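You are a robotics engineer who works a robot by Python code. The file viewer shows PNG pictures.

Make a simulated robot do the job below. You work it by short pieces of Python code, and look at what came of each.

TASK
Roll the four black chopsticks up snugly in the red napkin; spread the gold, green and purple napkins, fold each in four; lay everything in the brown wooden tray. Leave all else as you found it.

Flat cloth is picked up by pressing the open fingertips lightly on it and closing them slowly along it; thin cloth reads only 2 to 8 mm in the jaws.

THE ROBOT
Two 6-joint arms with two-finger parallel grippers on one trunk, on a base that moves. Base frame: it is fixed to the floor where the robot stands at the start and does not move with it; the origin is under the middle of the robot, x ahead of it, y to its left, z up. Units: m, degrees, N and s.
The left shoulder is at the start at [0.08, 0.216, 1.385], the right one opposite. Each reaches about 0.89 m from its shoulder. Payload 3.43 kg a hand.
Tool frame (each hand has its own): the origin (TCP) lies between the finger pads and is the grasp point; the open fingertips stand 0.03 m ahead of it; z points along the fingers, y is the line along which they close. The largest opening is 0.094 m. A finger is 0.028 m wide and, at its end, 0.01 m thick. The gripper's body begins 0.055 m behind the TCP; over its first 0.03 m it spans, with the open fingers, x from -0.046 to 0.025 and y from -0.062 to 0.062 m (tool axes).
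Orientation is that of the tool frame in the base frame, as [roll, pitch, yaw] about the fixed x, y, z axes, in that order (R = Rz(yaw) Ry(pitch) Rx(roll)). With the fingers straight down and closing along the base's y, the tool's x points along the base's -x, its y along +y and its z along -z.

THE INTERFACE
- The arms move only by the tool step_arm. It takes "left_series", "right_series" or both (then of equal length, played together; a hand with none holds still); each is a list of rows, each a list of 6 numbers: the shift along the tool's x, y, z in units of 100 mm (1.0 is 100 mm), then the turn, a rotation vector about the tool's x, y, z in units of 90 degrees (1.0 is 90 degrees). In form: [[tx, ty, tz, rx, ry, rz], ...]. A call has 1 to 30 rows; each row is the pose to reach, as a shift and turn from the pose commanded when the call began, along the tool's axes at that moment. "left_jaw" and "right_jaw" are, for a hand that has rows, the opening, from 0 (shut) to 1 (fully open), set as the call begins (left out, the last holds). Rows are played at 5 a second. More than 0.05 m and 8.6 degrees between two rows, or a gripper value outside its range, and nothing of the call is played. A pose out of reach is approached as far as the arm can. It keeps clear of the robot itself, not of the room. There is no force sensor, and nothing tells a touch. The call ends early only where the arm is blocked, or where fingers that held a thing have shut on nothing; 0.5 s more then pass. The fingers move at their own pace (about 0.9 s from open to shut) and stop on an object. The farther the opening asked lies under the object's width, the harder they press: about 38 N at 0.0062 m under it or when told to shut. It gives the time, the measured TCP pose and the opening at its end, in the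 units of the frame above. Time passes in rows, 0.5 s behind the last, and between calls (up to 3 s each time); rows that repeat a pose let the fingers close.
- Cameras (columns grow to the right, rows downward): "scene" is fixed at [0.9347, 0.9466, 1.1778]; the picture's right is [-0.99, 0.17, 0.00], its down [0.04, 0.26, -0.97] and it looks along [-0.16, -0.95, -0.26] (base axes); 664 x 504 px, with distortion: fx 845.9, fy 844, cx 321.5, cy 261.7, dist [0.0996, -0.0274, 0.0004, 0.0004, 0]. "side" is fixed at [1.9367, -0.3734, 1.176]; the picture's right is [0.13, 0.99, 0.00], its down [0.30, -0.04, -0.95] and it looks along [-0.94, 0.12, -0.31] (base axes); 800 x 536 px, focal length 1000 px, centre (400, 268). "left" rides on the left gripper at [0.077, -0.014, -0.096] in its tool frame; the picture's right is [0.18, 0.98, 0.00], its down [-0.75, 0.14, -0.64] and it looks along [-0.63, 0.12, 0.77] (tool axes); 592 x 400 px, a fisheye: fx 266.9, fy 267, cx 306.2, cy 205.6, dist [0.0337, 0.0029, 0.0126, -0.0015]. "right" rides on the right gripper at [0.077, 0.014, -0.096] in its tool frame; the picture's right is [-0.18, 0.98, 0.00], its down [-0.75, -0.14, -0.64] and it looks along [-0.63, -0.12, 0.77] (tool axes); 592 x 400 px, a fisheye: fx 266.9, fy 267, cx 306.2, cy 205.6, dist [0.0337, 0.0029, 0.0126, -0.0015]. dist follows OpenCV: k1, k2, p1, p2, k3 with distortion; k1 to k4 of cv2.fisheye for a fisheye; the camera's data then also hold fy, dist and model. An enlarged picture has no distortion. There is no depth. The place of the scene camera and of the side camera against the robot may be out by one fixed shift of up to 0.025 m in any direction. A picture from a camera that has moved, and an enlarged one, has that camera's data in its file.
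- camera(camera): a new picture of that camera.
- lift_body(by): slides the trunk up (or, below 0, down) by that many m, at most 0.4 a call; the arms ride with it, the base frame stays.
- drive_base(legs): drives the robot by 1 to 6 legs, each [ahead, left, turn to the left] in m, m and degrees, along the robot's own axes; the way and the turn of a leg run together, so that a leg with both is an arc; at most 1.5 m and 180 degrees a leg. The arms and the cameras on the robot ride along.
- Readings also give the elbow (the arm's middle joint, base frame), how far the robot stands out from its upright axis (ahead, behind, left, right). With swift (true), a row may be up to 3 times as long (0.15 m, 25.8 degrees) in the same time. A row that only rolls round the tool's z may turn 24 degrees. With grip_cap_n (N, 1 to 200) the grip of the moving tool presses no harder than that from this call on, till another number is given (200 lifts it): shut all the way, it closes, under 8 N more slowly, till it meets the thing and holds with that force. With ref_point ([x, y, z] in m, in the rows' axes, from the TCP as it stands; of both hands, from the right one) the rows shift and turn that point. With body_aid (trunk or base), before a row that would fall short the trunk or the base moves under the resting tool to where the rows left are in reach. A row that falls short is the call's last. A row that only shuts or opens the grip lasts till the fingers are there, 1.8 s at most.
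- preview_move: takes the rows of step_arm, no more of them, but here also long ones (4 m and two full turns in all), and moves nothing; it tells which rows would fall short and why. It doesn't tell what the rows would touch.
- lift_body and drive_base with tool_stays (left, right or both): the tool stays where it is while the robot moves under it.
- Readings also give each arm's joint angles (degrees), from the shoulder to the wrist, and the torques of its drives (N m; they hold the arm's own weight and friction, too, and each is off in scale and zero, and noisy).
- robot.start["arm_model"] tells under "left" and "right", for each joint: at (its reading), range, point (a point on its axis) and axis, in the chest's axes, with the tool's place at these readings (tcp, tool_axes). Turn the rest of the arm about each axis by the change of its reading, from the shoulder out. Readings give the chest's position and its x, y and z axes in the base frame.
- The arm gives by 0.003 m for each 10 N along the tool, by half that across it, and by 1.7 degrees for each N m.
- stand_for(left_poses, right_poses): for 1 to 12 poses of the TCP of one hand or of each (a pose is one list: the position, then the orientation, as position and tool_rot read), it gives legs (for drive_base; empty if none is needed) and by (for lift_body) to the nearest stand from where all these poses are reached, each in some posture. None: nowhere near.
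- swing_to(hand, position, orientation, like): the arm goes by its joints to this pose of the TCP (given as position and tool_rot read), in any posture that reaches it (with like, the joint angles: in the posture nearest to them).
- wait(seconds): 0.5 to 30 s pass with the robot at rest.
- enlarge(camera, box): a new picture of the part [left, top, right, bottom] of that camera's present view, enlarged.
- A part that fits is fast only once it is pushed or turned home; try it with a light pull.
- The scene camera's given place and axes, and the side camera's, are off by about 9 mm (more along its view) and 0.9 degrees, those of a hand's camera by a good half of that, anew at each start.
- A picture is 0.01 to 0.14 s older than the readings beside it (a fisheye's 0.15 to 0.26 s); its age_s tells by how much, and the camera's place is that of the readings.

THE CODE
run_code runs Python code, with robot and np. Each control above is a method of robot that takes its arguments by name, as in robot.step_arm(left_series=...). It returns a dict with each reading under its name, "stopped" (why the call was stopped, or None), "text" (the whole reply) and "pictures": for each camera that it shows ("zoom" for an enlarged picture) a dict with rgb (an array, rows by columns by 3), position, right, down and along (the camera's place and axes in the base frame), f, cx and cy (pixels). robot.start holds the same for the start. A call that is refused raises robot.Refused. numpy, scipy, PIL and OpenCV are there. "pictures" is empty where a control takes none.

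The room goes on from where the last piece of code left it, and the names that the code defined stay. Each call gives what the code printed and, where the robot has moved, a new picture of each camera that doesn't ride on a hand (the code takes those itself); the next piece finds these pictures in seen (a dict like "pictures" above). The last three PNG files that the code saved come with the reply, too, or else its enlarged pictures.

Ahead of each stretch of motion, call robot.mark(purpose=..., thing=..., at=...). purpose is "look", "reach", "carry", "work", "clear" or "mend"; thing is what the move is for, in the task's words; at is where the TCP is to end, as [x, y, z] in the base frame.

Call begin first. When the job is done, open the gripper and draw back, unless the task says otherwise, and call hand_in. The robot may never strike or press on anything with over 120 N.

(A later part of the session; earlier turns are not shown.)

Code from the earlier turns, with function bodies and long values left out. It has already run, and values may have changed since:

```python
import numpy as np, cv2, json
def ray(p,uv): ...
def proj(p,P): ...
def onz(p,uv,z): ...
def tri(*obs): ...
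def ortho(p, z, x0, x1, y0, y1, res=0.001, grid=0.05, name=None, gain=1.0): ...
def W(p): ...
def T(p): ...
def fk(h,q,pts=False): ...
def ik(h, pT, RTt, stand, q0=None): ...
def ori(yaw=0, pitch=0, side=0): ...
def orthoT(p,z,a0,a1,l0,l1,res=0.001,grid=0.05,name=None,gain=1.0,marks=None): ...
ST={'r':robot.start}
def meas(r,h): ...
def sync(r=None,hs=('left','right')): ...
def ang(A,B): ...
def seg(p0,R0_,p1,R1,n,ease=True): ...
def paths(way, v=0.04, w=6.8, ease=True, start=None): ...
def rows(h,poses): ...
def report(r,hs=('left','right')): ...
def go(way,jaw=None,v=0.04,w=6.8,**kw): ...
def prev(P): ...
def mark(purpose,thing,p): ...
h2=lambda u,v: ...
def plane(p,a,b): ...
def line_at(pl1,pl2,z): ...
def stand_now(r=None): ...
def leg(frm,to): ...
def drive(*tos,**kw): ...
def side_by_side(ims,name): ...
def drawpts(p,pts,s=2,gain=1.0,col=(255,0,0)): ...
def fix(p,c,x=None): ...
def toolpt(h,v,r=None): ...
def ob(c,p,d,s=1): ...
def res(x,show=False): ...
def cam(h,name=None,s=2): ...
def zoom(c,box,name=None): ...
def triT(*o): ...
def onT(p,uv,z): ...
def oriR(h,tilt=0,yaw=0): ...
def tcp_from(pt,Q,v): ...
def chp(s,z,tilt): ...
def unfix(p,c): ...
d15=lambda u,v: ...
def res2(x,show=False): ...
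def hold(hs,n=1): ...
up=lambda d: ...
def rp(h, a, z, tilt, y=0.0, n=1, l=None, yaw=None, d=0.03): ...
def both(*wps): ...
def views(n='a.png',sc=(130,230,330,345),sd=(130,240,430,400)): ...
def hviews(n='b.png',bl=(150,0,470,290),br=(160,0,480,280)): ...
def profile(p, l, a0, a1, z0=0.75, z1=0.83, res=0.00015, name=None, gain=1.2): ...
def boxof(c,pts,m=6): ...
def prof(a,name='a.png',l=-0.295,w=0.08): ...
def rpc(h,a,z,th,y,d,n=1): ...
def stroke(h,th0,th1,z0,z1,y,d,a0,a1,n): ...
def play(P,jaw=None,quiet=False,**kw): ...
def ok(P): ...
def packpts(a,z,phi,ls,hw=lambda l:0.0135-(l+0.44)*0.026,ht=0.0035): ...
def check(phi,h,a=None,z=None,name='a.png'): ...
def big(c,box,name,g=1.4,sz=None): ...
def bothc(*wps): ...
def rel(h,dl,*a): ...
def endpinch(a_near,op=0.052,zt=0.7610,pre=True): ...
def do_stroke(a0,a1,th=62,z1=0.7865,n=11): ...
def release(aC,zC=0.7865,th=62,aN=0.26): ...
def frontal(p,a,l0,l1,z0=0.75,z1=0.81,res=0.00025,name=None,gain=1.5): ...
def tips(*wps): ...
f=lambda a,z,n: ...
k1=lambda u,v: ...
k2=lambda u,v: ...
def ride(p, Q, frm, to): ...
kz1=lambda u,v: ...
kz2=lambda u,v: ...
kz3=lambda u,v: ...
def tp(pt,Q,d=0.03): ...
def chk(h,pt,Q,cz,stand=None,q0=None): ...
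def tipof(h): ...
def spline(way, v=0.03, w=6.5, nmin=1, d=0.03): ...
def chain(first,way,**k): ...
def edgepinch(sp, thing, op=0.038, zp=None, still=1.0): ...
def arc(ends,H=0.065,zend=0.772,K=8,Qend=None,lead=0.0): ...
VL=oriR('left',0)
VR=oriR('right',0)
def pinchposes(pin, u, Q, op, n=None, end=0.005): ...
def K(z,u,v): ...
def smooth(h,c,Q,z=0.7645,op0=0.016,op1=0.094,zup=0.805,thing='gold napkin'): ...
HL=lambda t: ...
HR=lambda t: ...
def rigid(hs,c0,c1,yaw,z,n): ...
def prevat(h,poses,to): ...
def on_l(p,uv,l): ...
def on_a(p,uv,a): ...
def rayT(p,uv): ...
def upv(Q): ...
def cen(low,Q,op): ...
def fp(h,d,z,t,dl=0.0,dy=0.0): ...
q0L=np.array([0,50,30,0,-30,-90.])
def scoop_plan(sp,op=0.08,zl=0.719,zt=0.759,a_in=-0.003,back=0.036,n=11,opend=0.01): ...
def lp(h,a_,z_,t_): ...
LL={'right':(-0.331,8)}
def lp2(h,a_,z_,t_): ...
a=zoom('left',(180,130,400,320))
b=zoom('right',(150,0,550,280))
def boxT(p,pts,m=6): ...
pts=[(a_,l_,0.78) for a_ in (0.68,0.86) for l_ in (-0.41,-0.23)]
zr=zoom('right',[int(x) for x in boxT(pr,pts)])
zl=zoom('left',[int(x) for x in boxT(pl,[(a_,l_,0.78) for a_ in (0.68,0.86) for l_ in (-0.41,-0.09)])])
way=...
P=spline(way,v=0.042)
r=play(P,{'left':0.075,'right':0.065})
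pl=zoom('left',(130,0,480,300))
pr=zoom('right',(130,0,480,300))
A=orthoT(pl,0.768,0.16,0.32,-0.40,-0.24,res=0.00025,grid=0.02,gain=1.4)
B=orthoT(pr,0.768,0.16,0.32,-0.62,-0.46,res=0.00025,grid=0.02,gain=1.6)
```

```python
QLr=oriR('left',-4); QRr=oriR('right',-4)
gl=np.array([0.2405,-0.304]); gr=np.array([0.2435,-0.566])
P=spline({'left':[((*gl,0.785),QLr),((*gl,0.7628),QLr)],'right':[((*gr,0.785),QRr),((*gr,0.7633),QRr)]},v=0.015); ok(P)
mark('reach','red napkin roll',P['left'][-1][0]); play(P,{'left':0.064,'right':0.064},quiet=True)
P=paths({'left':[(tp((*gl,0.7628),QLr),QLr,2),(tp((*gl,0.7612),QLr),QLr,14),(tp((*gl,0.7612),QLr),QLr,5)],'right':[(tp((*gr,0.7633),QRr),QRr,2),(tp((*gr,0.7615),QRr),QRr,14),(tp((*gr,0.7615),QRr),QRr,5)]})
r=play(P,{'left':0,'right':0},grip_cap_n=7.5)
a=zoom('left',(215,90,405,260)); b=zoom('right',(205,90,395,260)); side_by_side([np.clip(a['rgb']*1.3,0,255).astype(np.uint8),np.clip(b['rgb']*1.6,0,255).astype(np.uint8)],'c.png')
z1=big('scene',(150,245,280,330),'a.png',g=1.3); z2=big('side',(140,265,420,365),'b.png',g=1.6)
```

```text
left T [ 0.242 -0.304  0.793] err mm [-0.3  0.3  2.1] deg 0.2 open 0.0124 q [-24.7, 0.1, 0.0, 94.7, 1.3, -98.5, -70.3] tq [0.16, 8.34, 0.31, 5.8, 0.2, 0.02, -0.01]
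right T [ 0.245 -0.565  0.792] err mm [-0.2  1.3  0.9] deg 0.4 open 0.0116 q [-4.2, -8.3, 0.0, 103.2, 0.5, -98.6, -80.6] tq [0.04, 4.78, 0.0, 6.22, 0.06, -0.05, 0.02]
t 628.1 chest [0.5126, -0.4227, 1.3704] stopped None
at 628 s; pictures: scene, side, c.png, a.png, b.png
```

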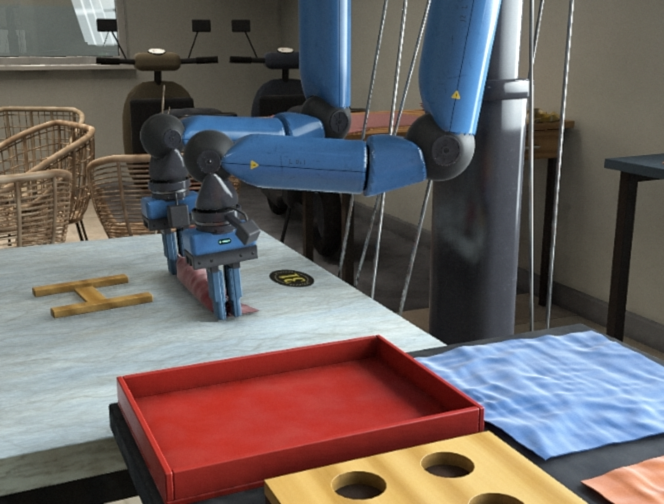

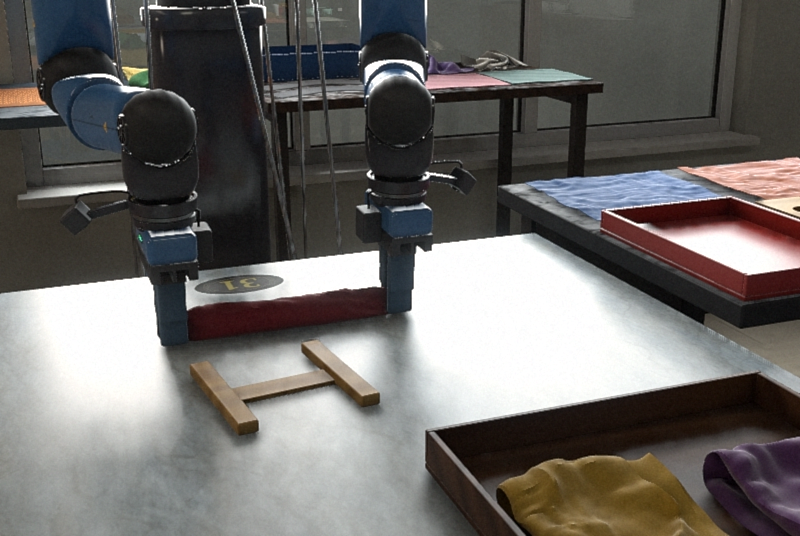

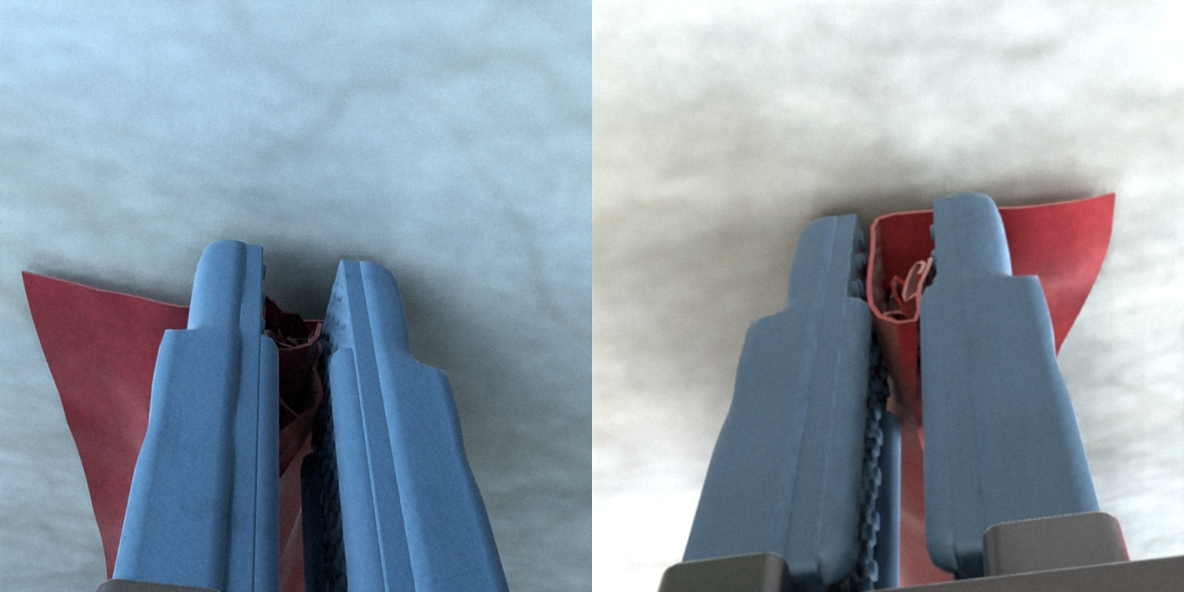

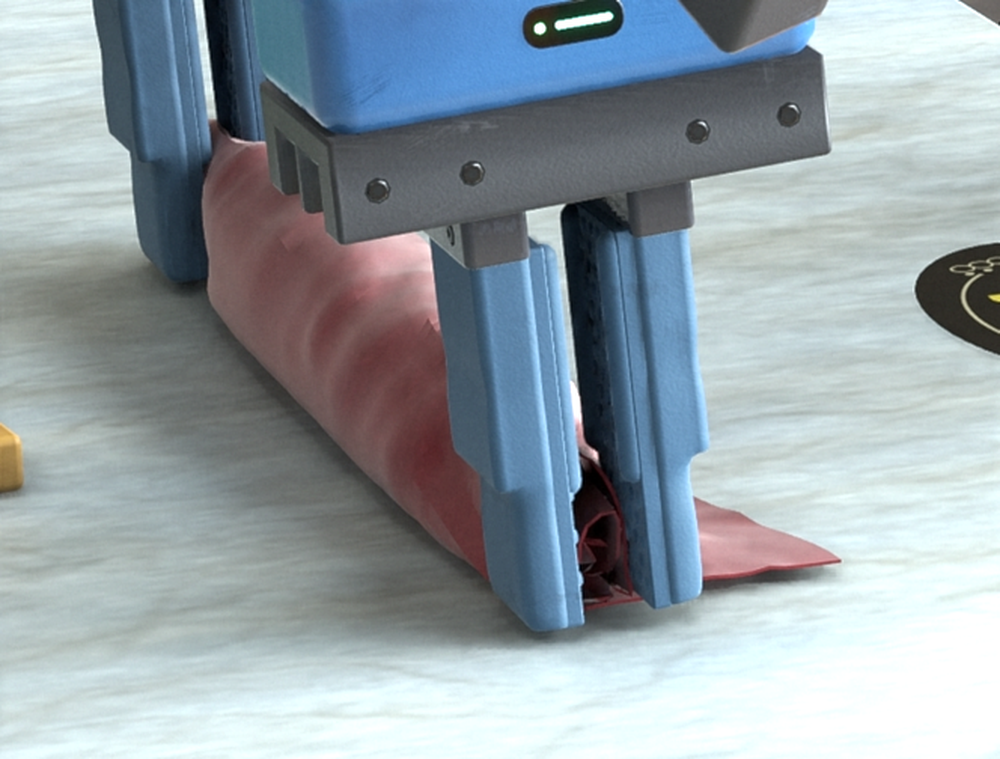

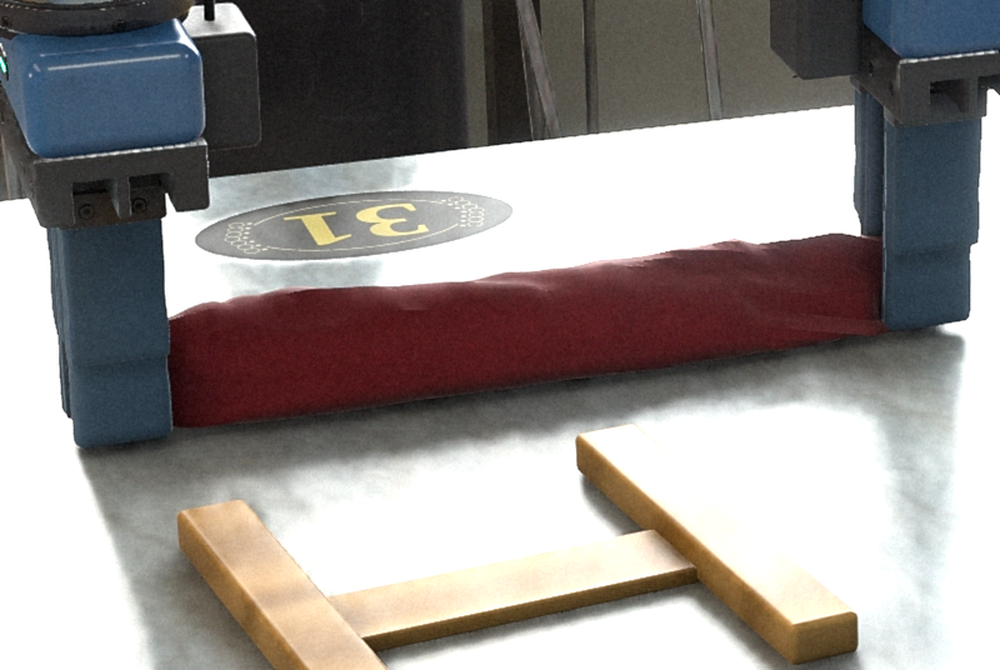

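```python
r=play(hold(('left','right'),3),{'left':0,'right':0},grip_cap_n=16)
mark('carry','red napkin roll',tp((0.667,-0.117,0.776),oriR('left',35)))
P=spline({'left':[((0.243,-0.304,0.78),oriR('left',0)),((0.258,-0.304,0.825),oriR('left',10))],'right':[((0.245,-0.566,0.78),oriR('right',0)),((0.26,-0.566,0.825),oriR('right',10))]},v=0.012); ok(P)
r=play(P)
a=zoom('left',(215,90,405,260)); b=zoom('right',(205,90,395,260)); side_by_side([np.clip(a['rgb']*1.3,0,255).astype(np.uint8),np.clip(b['rgb']*1.6,0,255).astype(np.uint8)],'c.png')
z1=big('scene',(130,205,280,330),'a.png',g=1.3); z2=big('side',(140,225,440,365),'b.png',g=1.6)
```

```text
left T [ 0.242 -0.303  0.793] err mm [-0.6  0.7  2. ] deg 0.3 open 0.0096 q [-24.6, -0.1, 0.0, 94.9, 1.3, -98.3, -70.3] tq [0.26, 7.62, 0.5, 5.8, 0.2, -0.07, 0.0]
right T [ 0.245 -0.565  0.792] err mm [-0.3  1.1  1.1] deg 0.4 open 0.01 q [-4.2, -8.3, 0.0, 103.3, 0.6, -98.7, -80.7] tq [-0.13, 5.27, -0.03, 6.39, 0.0, 0.13, 0.09]
t 628.9 chest [0.5128, -0.4228, 1.3703] stopped None
left T [ 0.253 -0.303  0.855] err mm [-0.2  0.7  0.1] deg 0.4 open 0.0088 q [-26.7, -5.1, 0.0, 110.9, -3.4, -96.5, -69.1] tq [0.96, 7.99, 0.42, 6.95, 0.01, 0.28, -0.05]
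right T [ 0.255 -0.565  0.855] err mm [-0.   0.8  0.1] deg 0.0 open 0.006 q [-5.5, -14.0, 0.0, 119.1, -1.9, -95.3, -79.5] tq [0.08, 4.27, 0.12, 7.38, -0.14, 0.3, 0.06]
t 631.8 chest [0.5131, -0.4227, 1.3704] stopped None
at 633 s; pictures: scene, side, c.png, a.png, b.png
```

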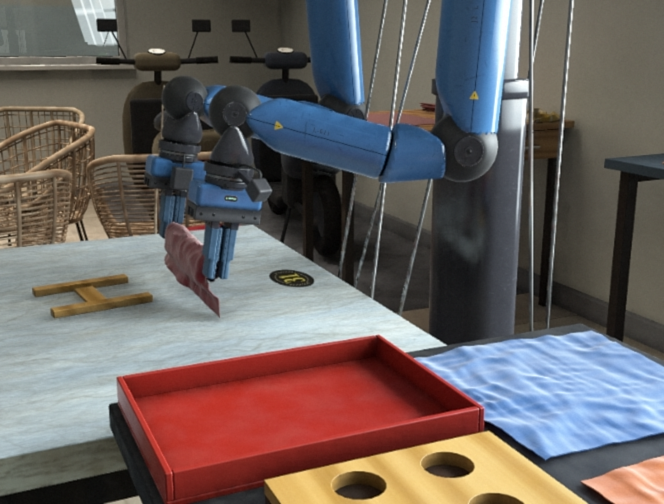

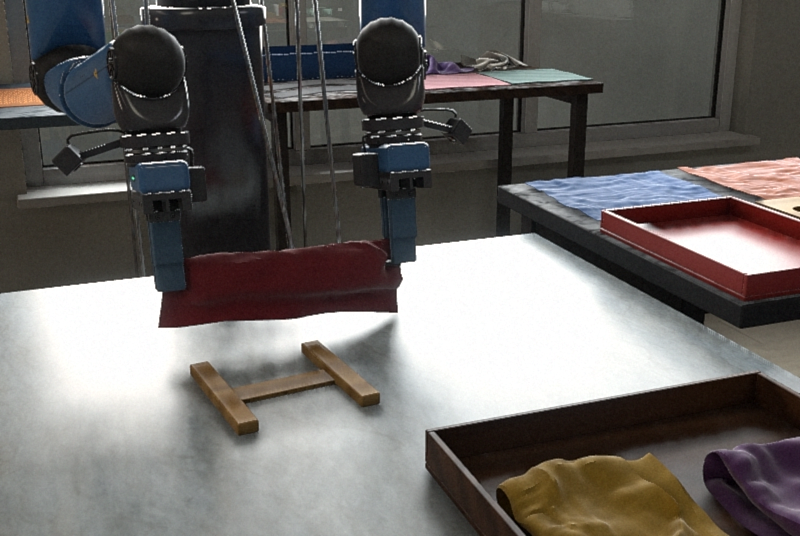

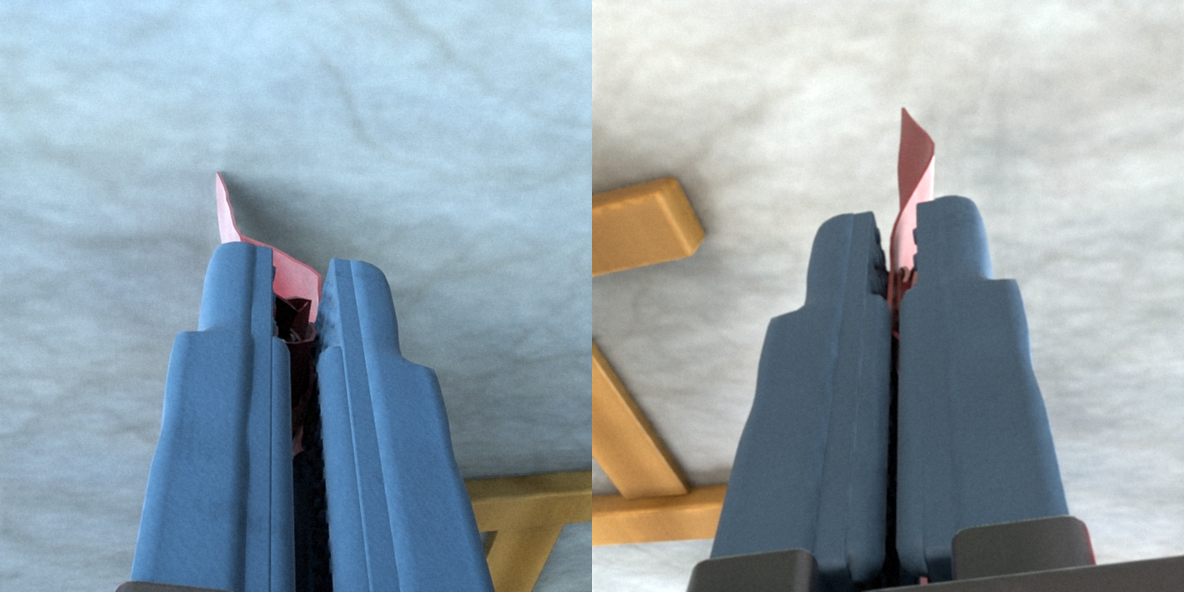

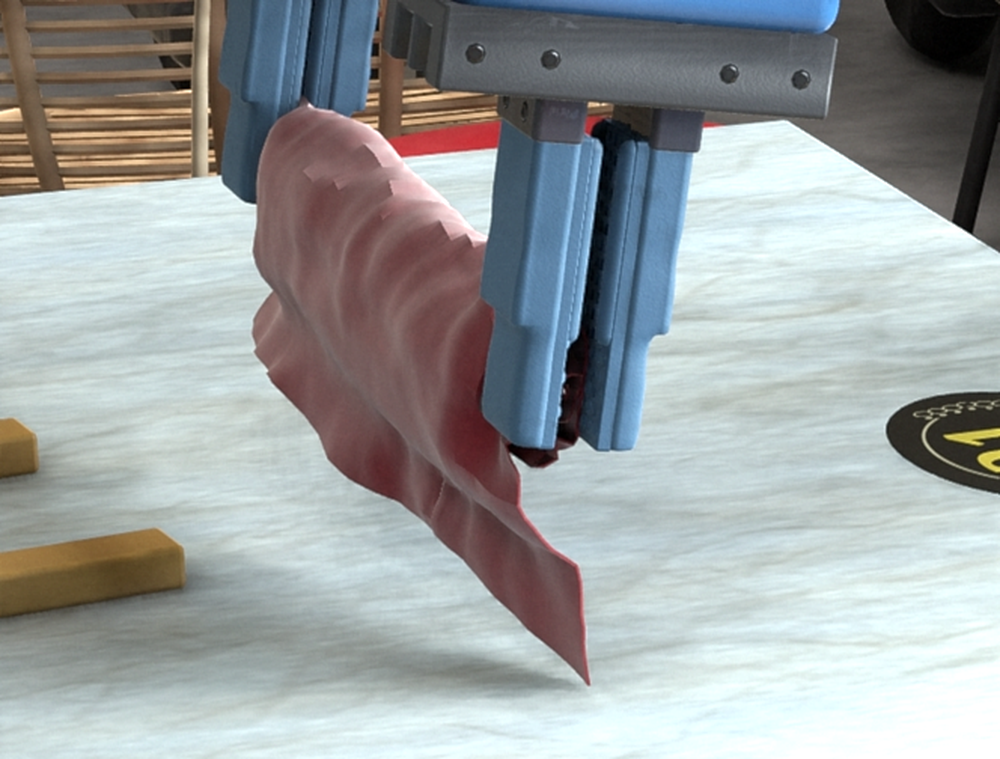

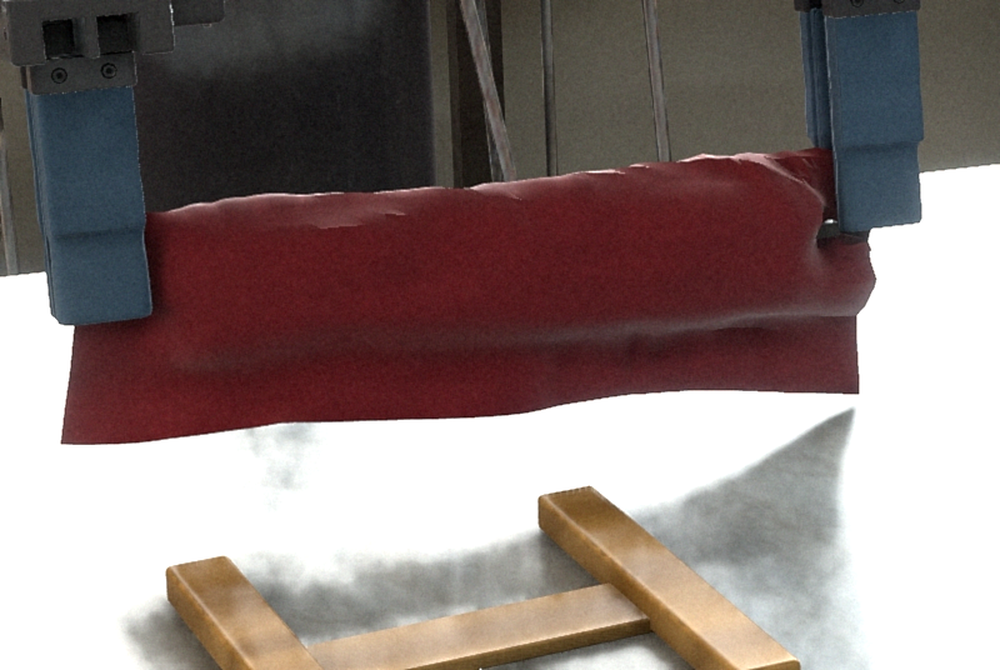

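```python
z2=big('side',(360,235,430,290),'b.png',g=2.2)
z1=big('scene',(190,255,245,305),'a.png',g=1.6)
a=big('left',(275,145,345,230),'c.png',g=1.8)
```

```text
at 637 s; pictures: b.png, a.png, c.png
```

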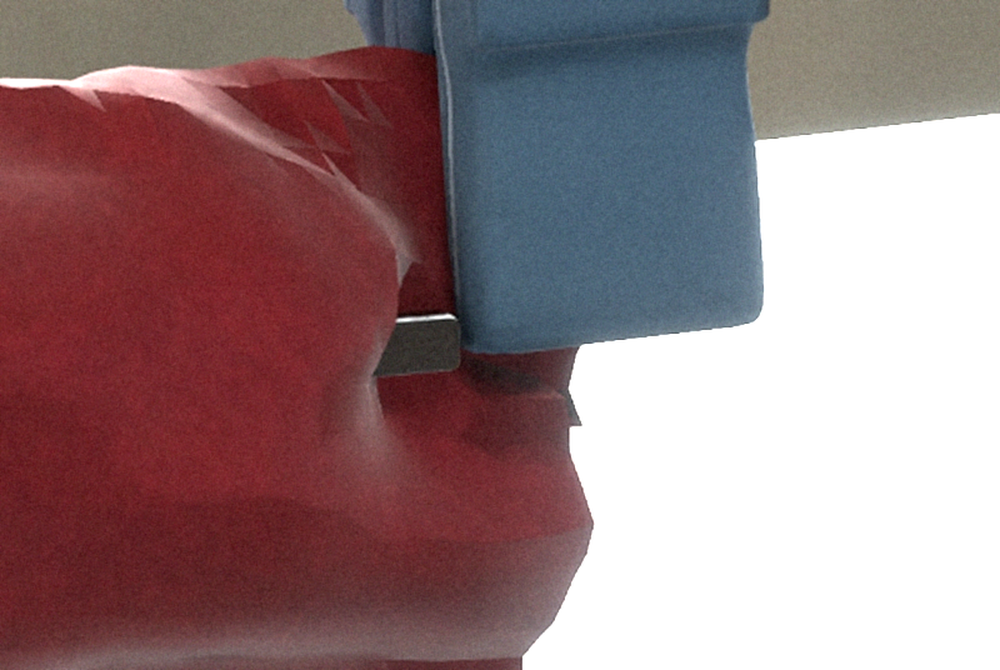

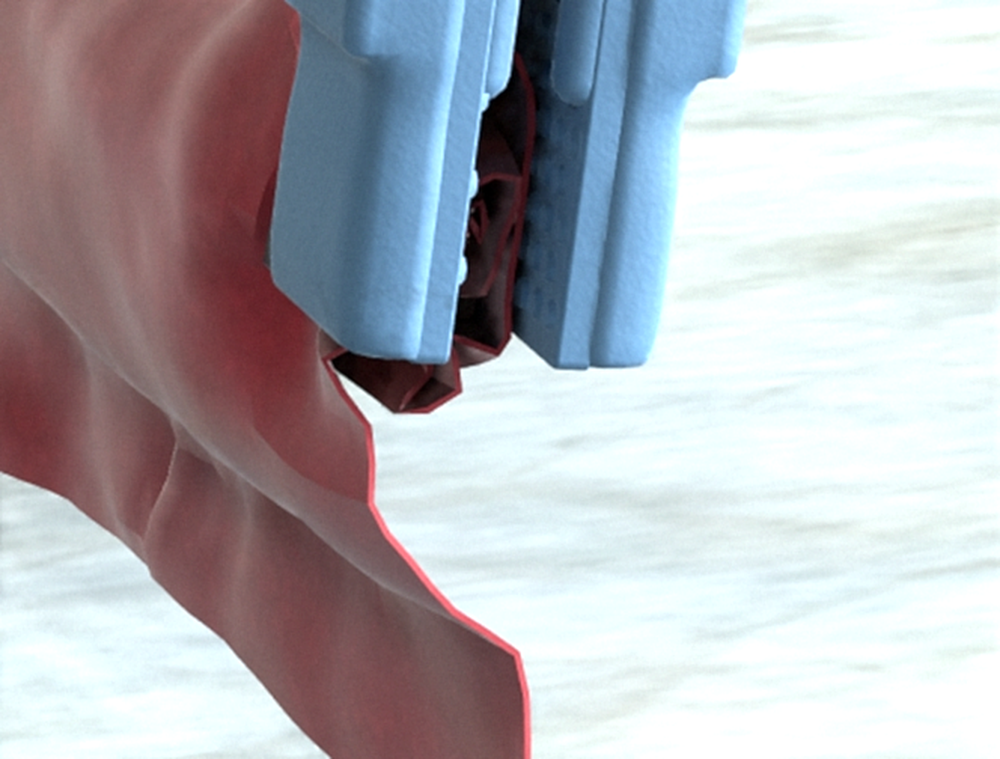

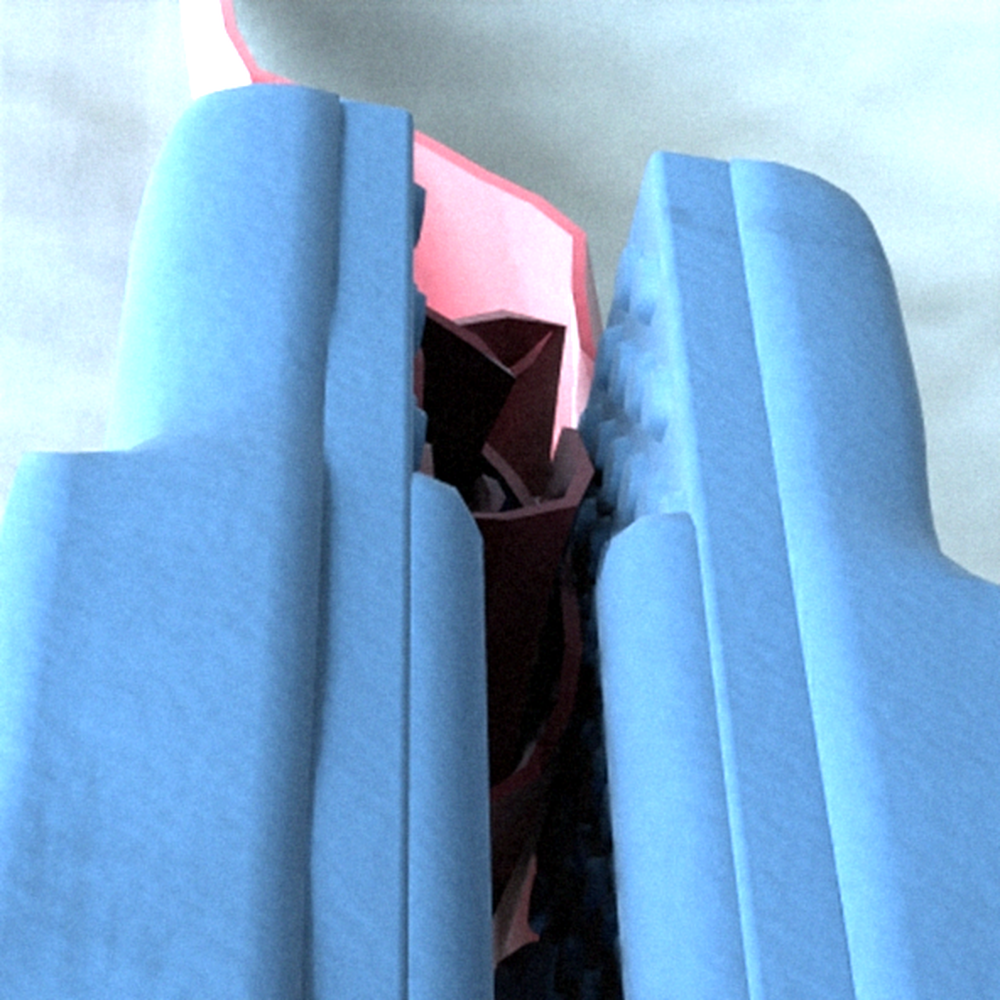

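```python
RL={'left':-0.114,'right':-0.376}
def rpos(a_,z_,t_,f=1.0): return {h:((a_+(0.001 if h=='right' else -0.001),{'left':-0.304,'right':-0.566}[h]*(1-f)+RL[h]*f,z_),oriR(h,t_)) for h in RL}
wp=[rpos(0.34,0.90,18,0.22),rpos(0.585,1.03,32)]
P=spline({h:[w_[h] for w_ in wp] for h in RL},v=0.022); ok(P); print(len(P['left']))
r=play(P)
if not r['stopped']:
    r=robot.lift_body(by=1.21-r['chest position'][2]); ST['r']=r; sync(r); report(r); print(tipof('left'),tipof('right'))
a=zoom('left',(150,60,450,290)); b=zoom('right',(150,60,450,290)); side_by_side([np.clip(a['rgb']*1.3,0,255).astype(np.uint8),np.clip(b['rgb']*1.6,0,255).astype(np.uint8)],'c.png')
z2=big('side',(400,230,800,536),'b.png',g=1.7)
```

```text
25
left T [ 0.567 -0.112  1.055] err mm [-1.1  1.8 -0. ] deg 0.3 open 0.0088 q [2.4, 37.3, 0.0, 82.4, 3.9, -87.8, -96.4] tq [0.52, 21.04, 0.37, 6.98, 0.08, 0.66, 0.01]
right T [ 0.569 -0.374  1.056] err mm [-0.7  1.9  0.4] deg 0.2 open 0.006 q [-20.4, 39.3, 0.0, 78.8, -13.3, -88.6, -67.7] tq [0.77, 20.79, 0.1, 7.6, -0.3, 0.63, 0.03]
t 646.5 chest [0.5133, -0.4226, 1.3704] stopped None
left T [ 0.567 -0.112  0.896] err mm [0. 0. 0.] deg 0.0 open 0.0088 q [2.4, 37.3, 0.0, 82.4, 4.0, -87.9, -96.4] tq [0.84, 21.23, 0.31, 7.02, -0.03, 0.78, -0.07]
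right T [ 0.57  -0.375  0.896] err mm [0. 0. 0.] deg 0.0 open 0.006 q [-20.3, 39.3, 0.0, 78.7, -13.3, -88.6, -67.8] tq [0.59, 20.79, 0.0, 7.64, -0.46, 0.6, 0.0]
t 649.1 chest [0.5129, -0.4226, 1.2103] stopped None
[ 0.583 -0.112  0.871] [ 0.585 -0.375  0.871]
at 650 s; pictures: scene, side, c.png, b.png
```

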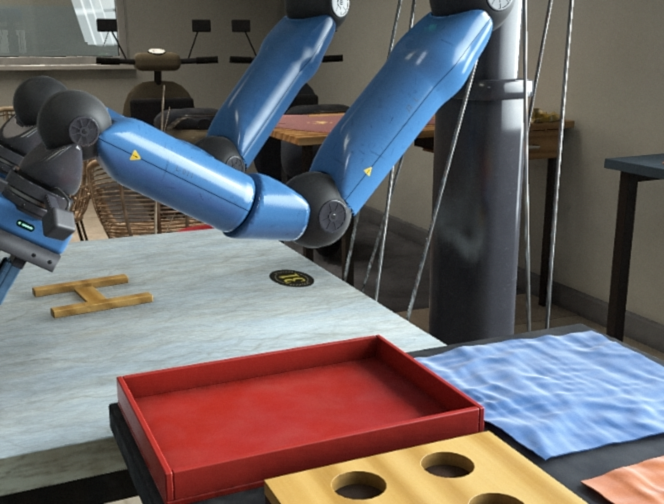

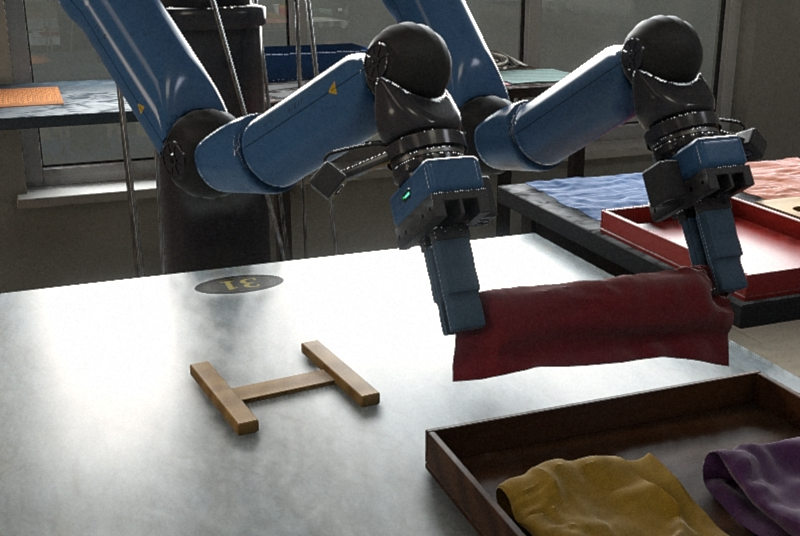

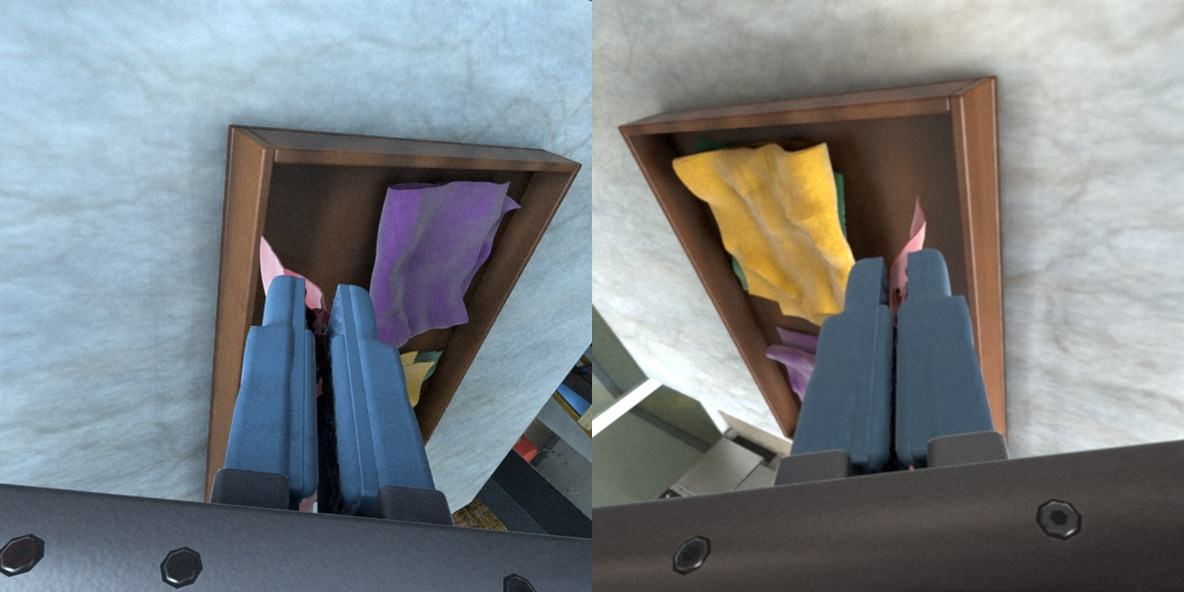

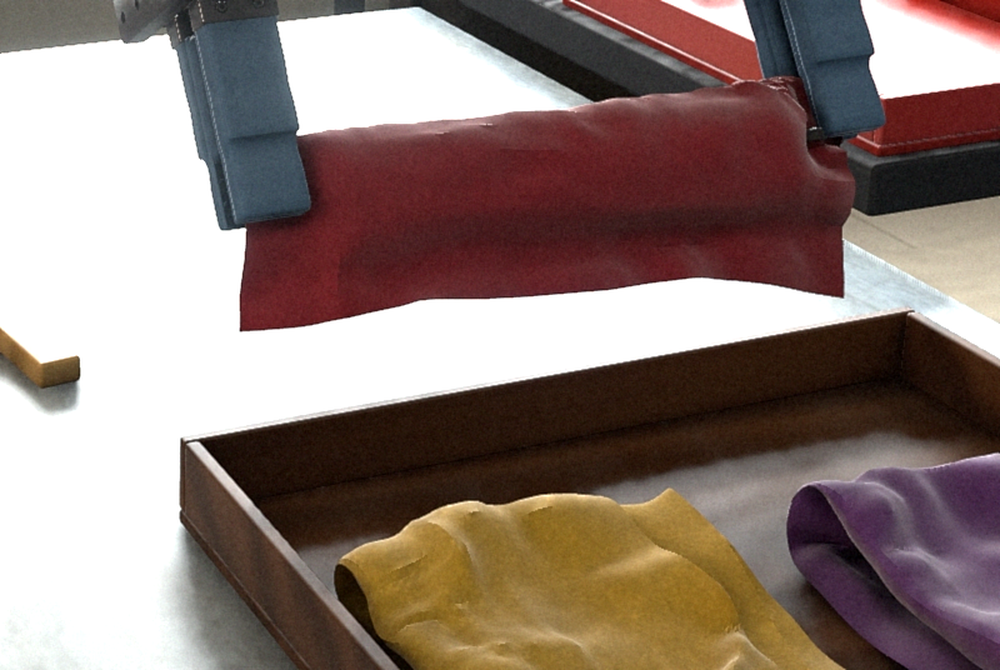

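```python
print(triT(K(z2,843,297),(a,(262,236))),triT(K(z2,241,331),(b,(918-592,196))))
print('rim near-left',onT(a,(270,147),0.793),onT(a,(276,165),0.793),'near-right',onT(b,(962-592,93),0.793),onT(b,(950-592,112),0.793))
print('gold spine',onT(b,(826-592,143),0.787),onT(b,(850-592,245),0.787),'green',onT(b,(843-592,174),0.775),'purple',onT(a,(387,186),0.778),onT(a,(372,280),0.778))
```

```text
(array([ 0.599, -0.115,  0.804]), [0.0011, 0.0011]) (array([ 0.599, -0.391,  0.834]), [0.0012, 0.0012])
rim near-left [[ 0.604 -0.081  0.793]] [[ 0.608 -0.088  0.793]] near-right [[ 0.598 -0.416  0.793]] [[ 0.604 -0.41   0.793]]
gold spine [[ 0.681 -0.399  0.787]] [[ 0.684 -0.343  0.787]] green [[ 0.686 -0.38   0.775]] purple [[ 0.692 -0.104  0.778]] [[ 0.703 -0.167  0.778]]
at 650 s; pictures: none, as the robot has not moved
```

```python
RL={'left':-0.115,'right':-0.377}
wp=[rpos(0.603,0.858,24),rpos(0.607,0.832,20),rpos(0.622,0.806,20),rpos(0.648,0.788,24),rpos(0.668,0.779,30),rpos(0.667,0.776,39)]
P=spline({h:[w_[h] for w_ in wp] for h in RL},v=0.009,w=3); ok(P); n=len(P['left']); print(n)
k_=next(i for i in range(n) if P['left'][i][0][2]<0.80+0.03)
r=play({h:P[h][:k_+1] for h in P}); Prest={h:P[h][k_+1:] for h in P}; print(tipof('left'))
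a=zoom('left',(190,60,430,250)); b=zoom('right',(180,60,420,250)); side_by_side([np.clip(a['rgb']*1.5,0,255).astype(np.uint8),np.clip(b['rgb']*1.8,0,255).astype(np.uint8)],'c.png')
z2=big('side',(400,300,800,536),'b.png',g=1.9)
```

```text
23
left T [ 0.62  -0.116  0.825] err mm [ 0.2 -0.9 -0.6] deg 0.3 open 0.0088 q [1.0, 52.2, 0.0, 44.3, 2.3, -75.1, -96.6] tq [0.41, 24.55, 0.25, 7.5, 0.07, 0.32, -0.02]
right T [ 0.622 -0.378  0.825] err mm [ 0.3 -0.6 -0.7] deg 0.1 open 0.006 q [-16.7, 53.5, 0.0, 41.6, -8.3, -75.1, -67.3] tq [-0.43, 24.04, -0.04, 7.8, -0.28, 0.43, 0.12]
t 656.4 chest [0.5135, -0.4225, 1.2104] stopped None
[ 0.631 -0.115  0.798]
at 657 s; pictures: scene, side, c.png, b.png
```

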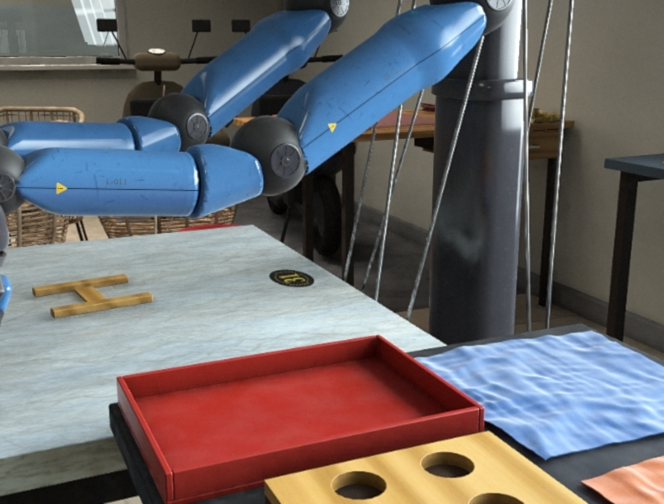

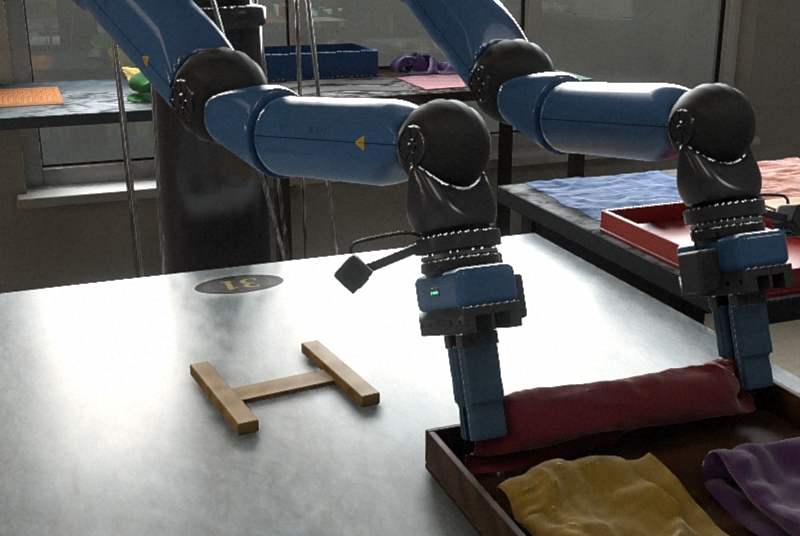

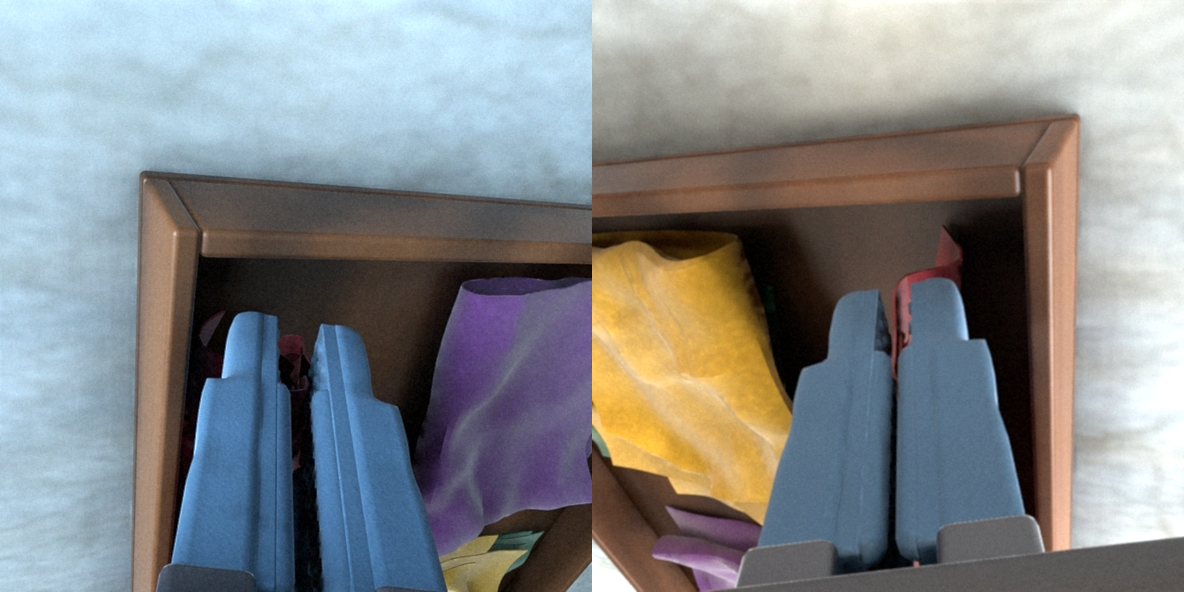

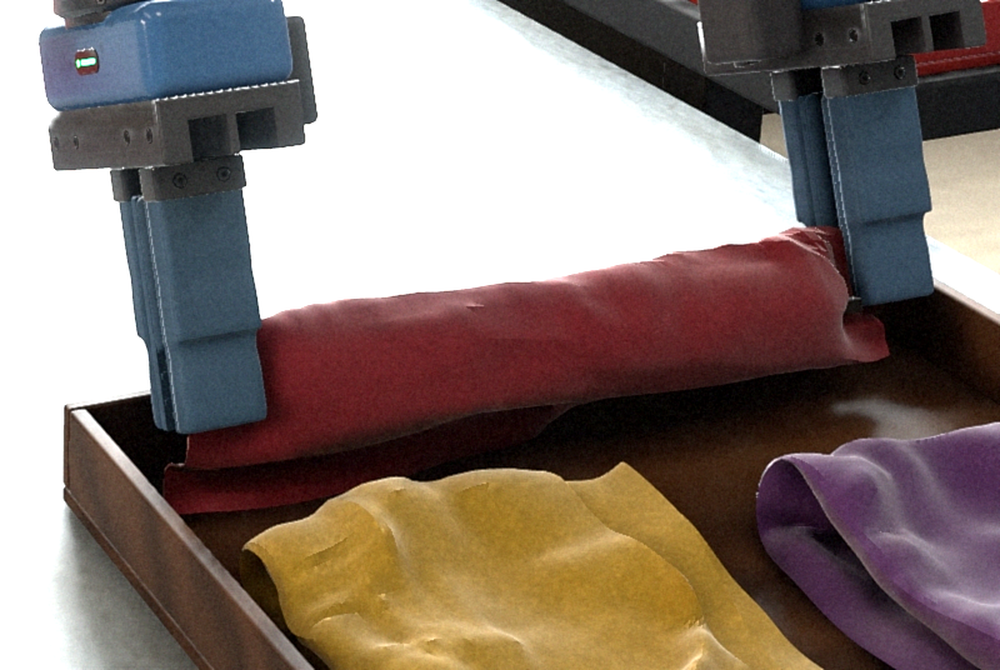

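```python
r=play(Prest); print(tipof('left'))
a=zoom('left',(190,60,430,250)); b=zoom('right',(180,60,420,250)); side_by_side([np.clip(a['rgb']*1.8,0,255).astype(np.uint8),np.clip(b['rgb']*2.1,0,255).astype(np.uint8)],'c.png')
z2=big('side',(400,300,800,536),'b.png',g=1.9)
```

```text
left T [ 0.647 -0.116  0.8  ] err mm [ 0.  -0.6  0.6] deg 0.2 open 0.0088 q [1.4, 45.4, 0.0, 47.2, 5.6, -53.8, -98.5] tq [-0.31, 21.19, 0.1, 6.55, 0.22, 0.32, -0.05]
right T [ 0.649 -0.377  0.799] err mm [-0.4 -0.4 -0. ] deg 0.2 open 0.006 q [-17.7, 47.2, 0.0, 43.6, -17.6, -55.5, -61.5] tq [-0.36, 23.55, 0.1, 7.55, -0.31, 0.72, 0.07]
t 662.8 chest [0.5127, -0.4227, 1.2104] stopped None
[ 0.666 -0.115  0.776]
at 663 s; pictures: scene, side, c.png, b.png
```

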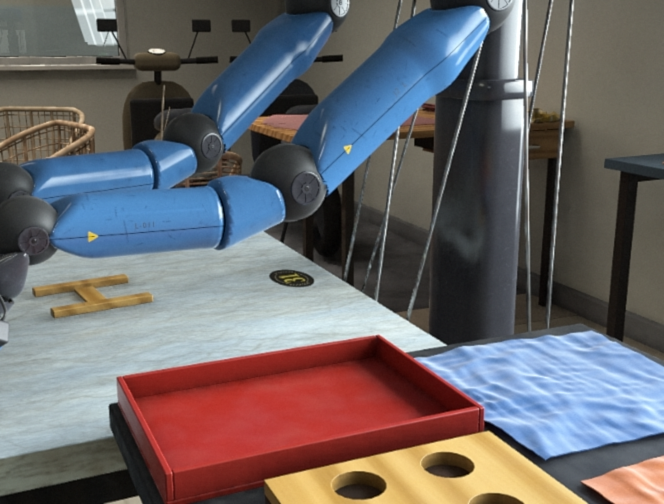

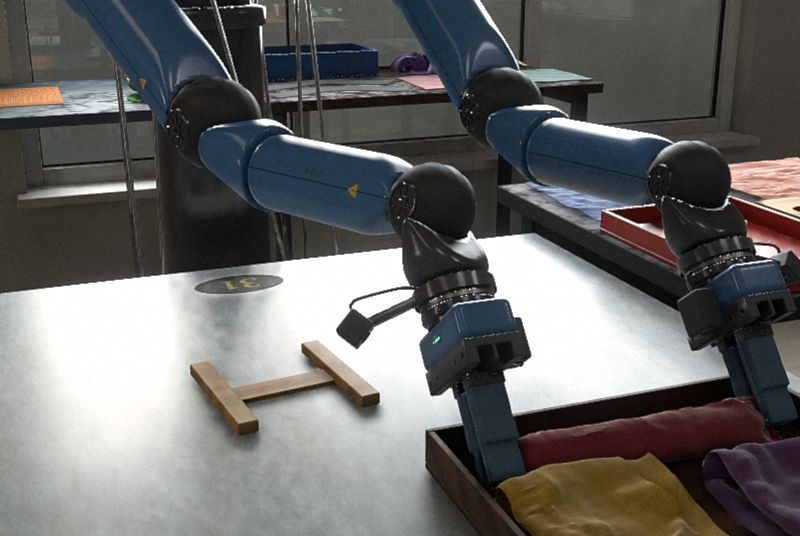

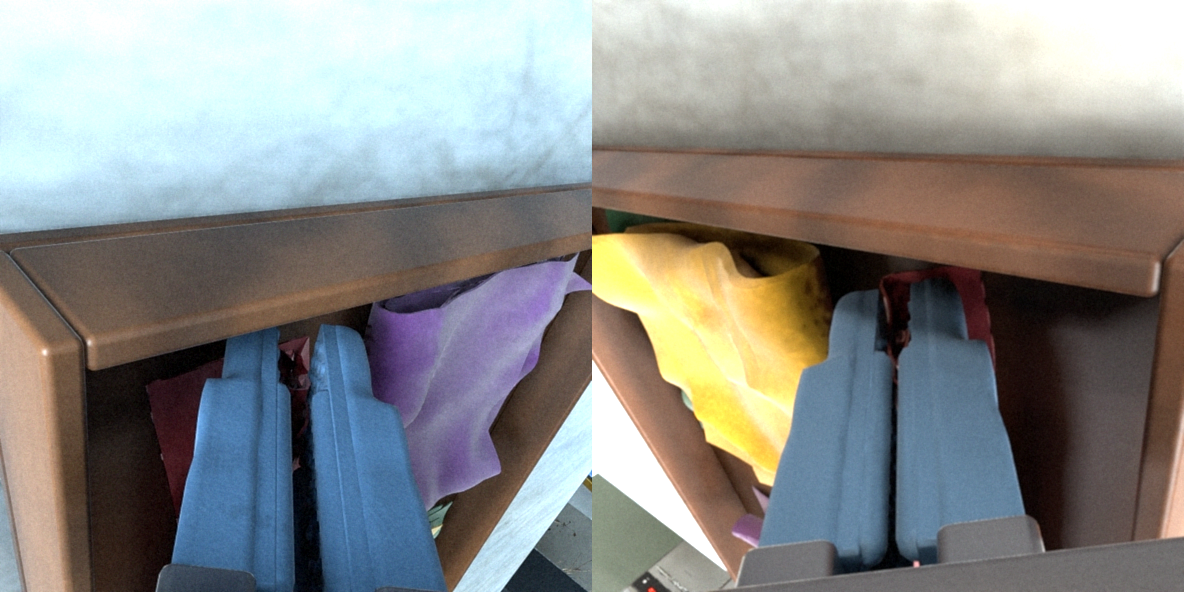

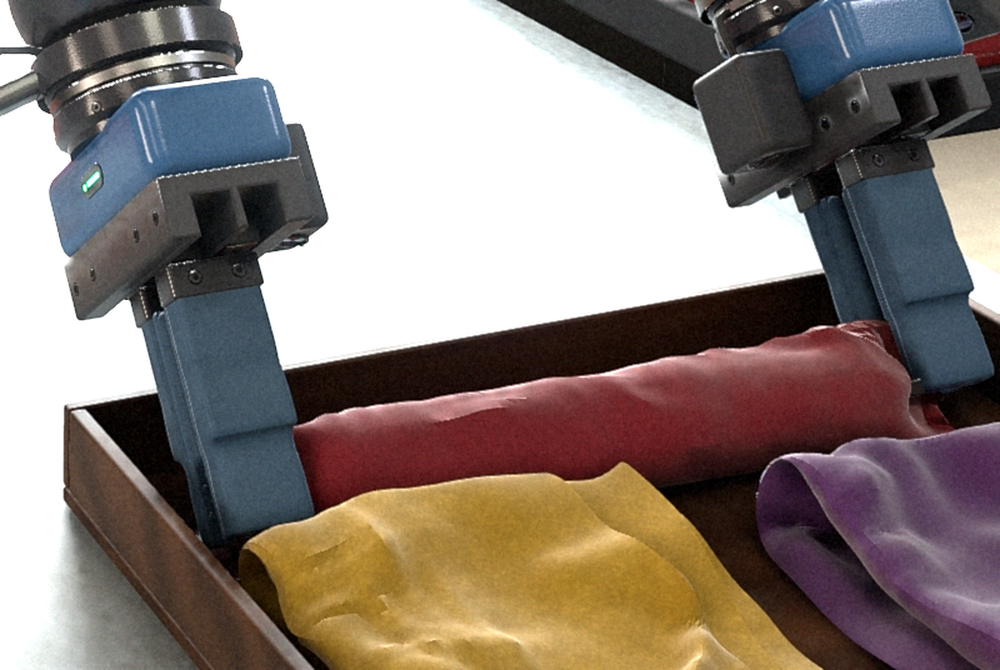

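```python
mark('clear','red napkin roll',tp((0.62,-0.115,0.86),oriR('left',35)))
w0=rpos(0.662,0.782,39)
play(paths({h:[(tp(*w0[h]),w0[h][1],2)] for h in RL}),quiet=True)
play(hold(('left','right'),3),{'left':0.027,'right':0.026},quiet=True)
z0=big('side',(400,300,800,536),'d.png',g=1.9)
wp=[rpos(0.645,0.799,37),rpos(0.628,0.825,35),rpos(0.625,0.865,35)]
P=spline({h:[w_[h] for w_ in wp] for h in RL},v=0.011); ok(P); r=play(P)
a=zoom('left',(170,40,450,270)); b=zoom('right',(160,40,440,270)); side_by_side([np.clip(a['rgb']*1.8,0,255).astype(np.uint8),np.clip(b['rgb']*2.1,0,255).astype(np.uint8)],'c.png')
z2=big('side',(400,330,800,536),'b.png',g=1.9)
```

```text
left T [ 0.607 -0.116  0.889] err mm [ 0.5 -0.7 -0.6] deg 0.3 open 0.0268 q [1.7, 41.8, 0.0, 71.7, 4.2, -79.1, -96.6] tq [0.76, 23.01, 0.45, 6.82, 0.07, 0.69, 0.0]
right T [ 0.609 -0.377  0.889] err mm [-0.2 -0.  -0.9] deg 0.0 open 0.026 q [-18.8, 43.1, 0.0, 69.2, -13.8, -80.0, -67.4] tq [0.11, 21.92, 0.05, 7.31, -0.44, 0.8, 0.08]
t 667.9 chest [0.5132, -0.4227, 1.2104] stopped None
at 668 s; pictures: scene, side, d.png, c.png, b.png
```

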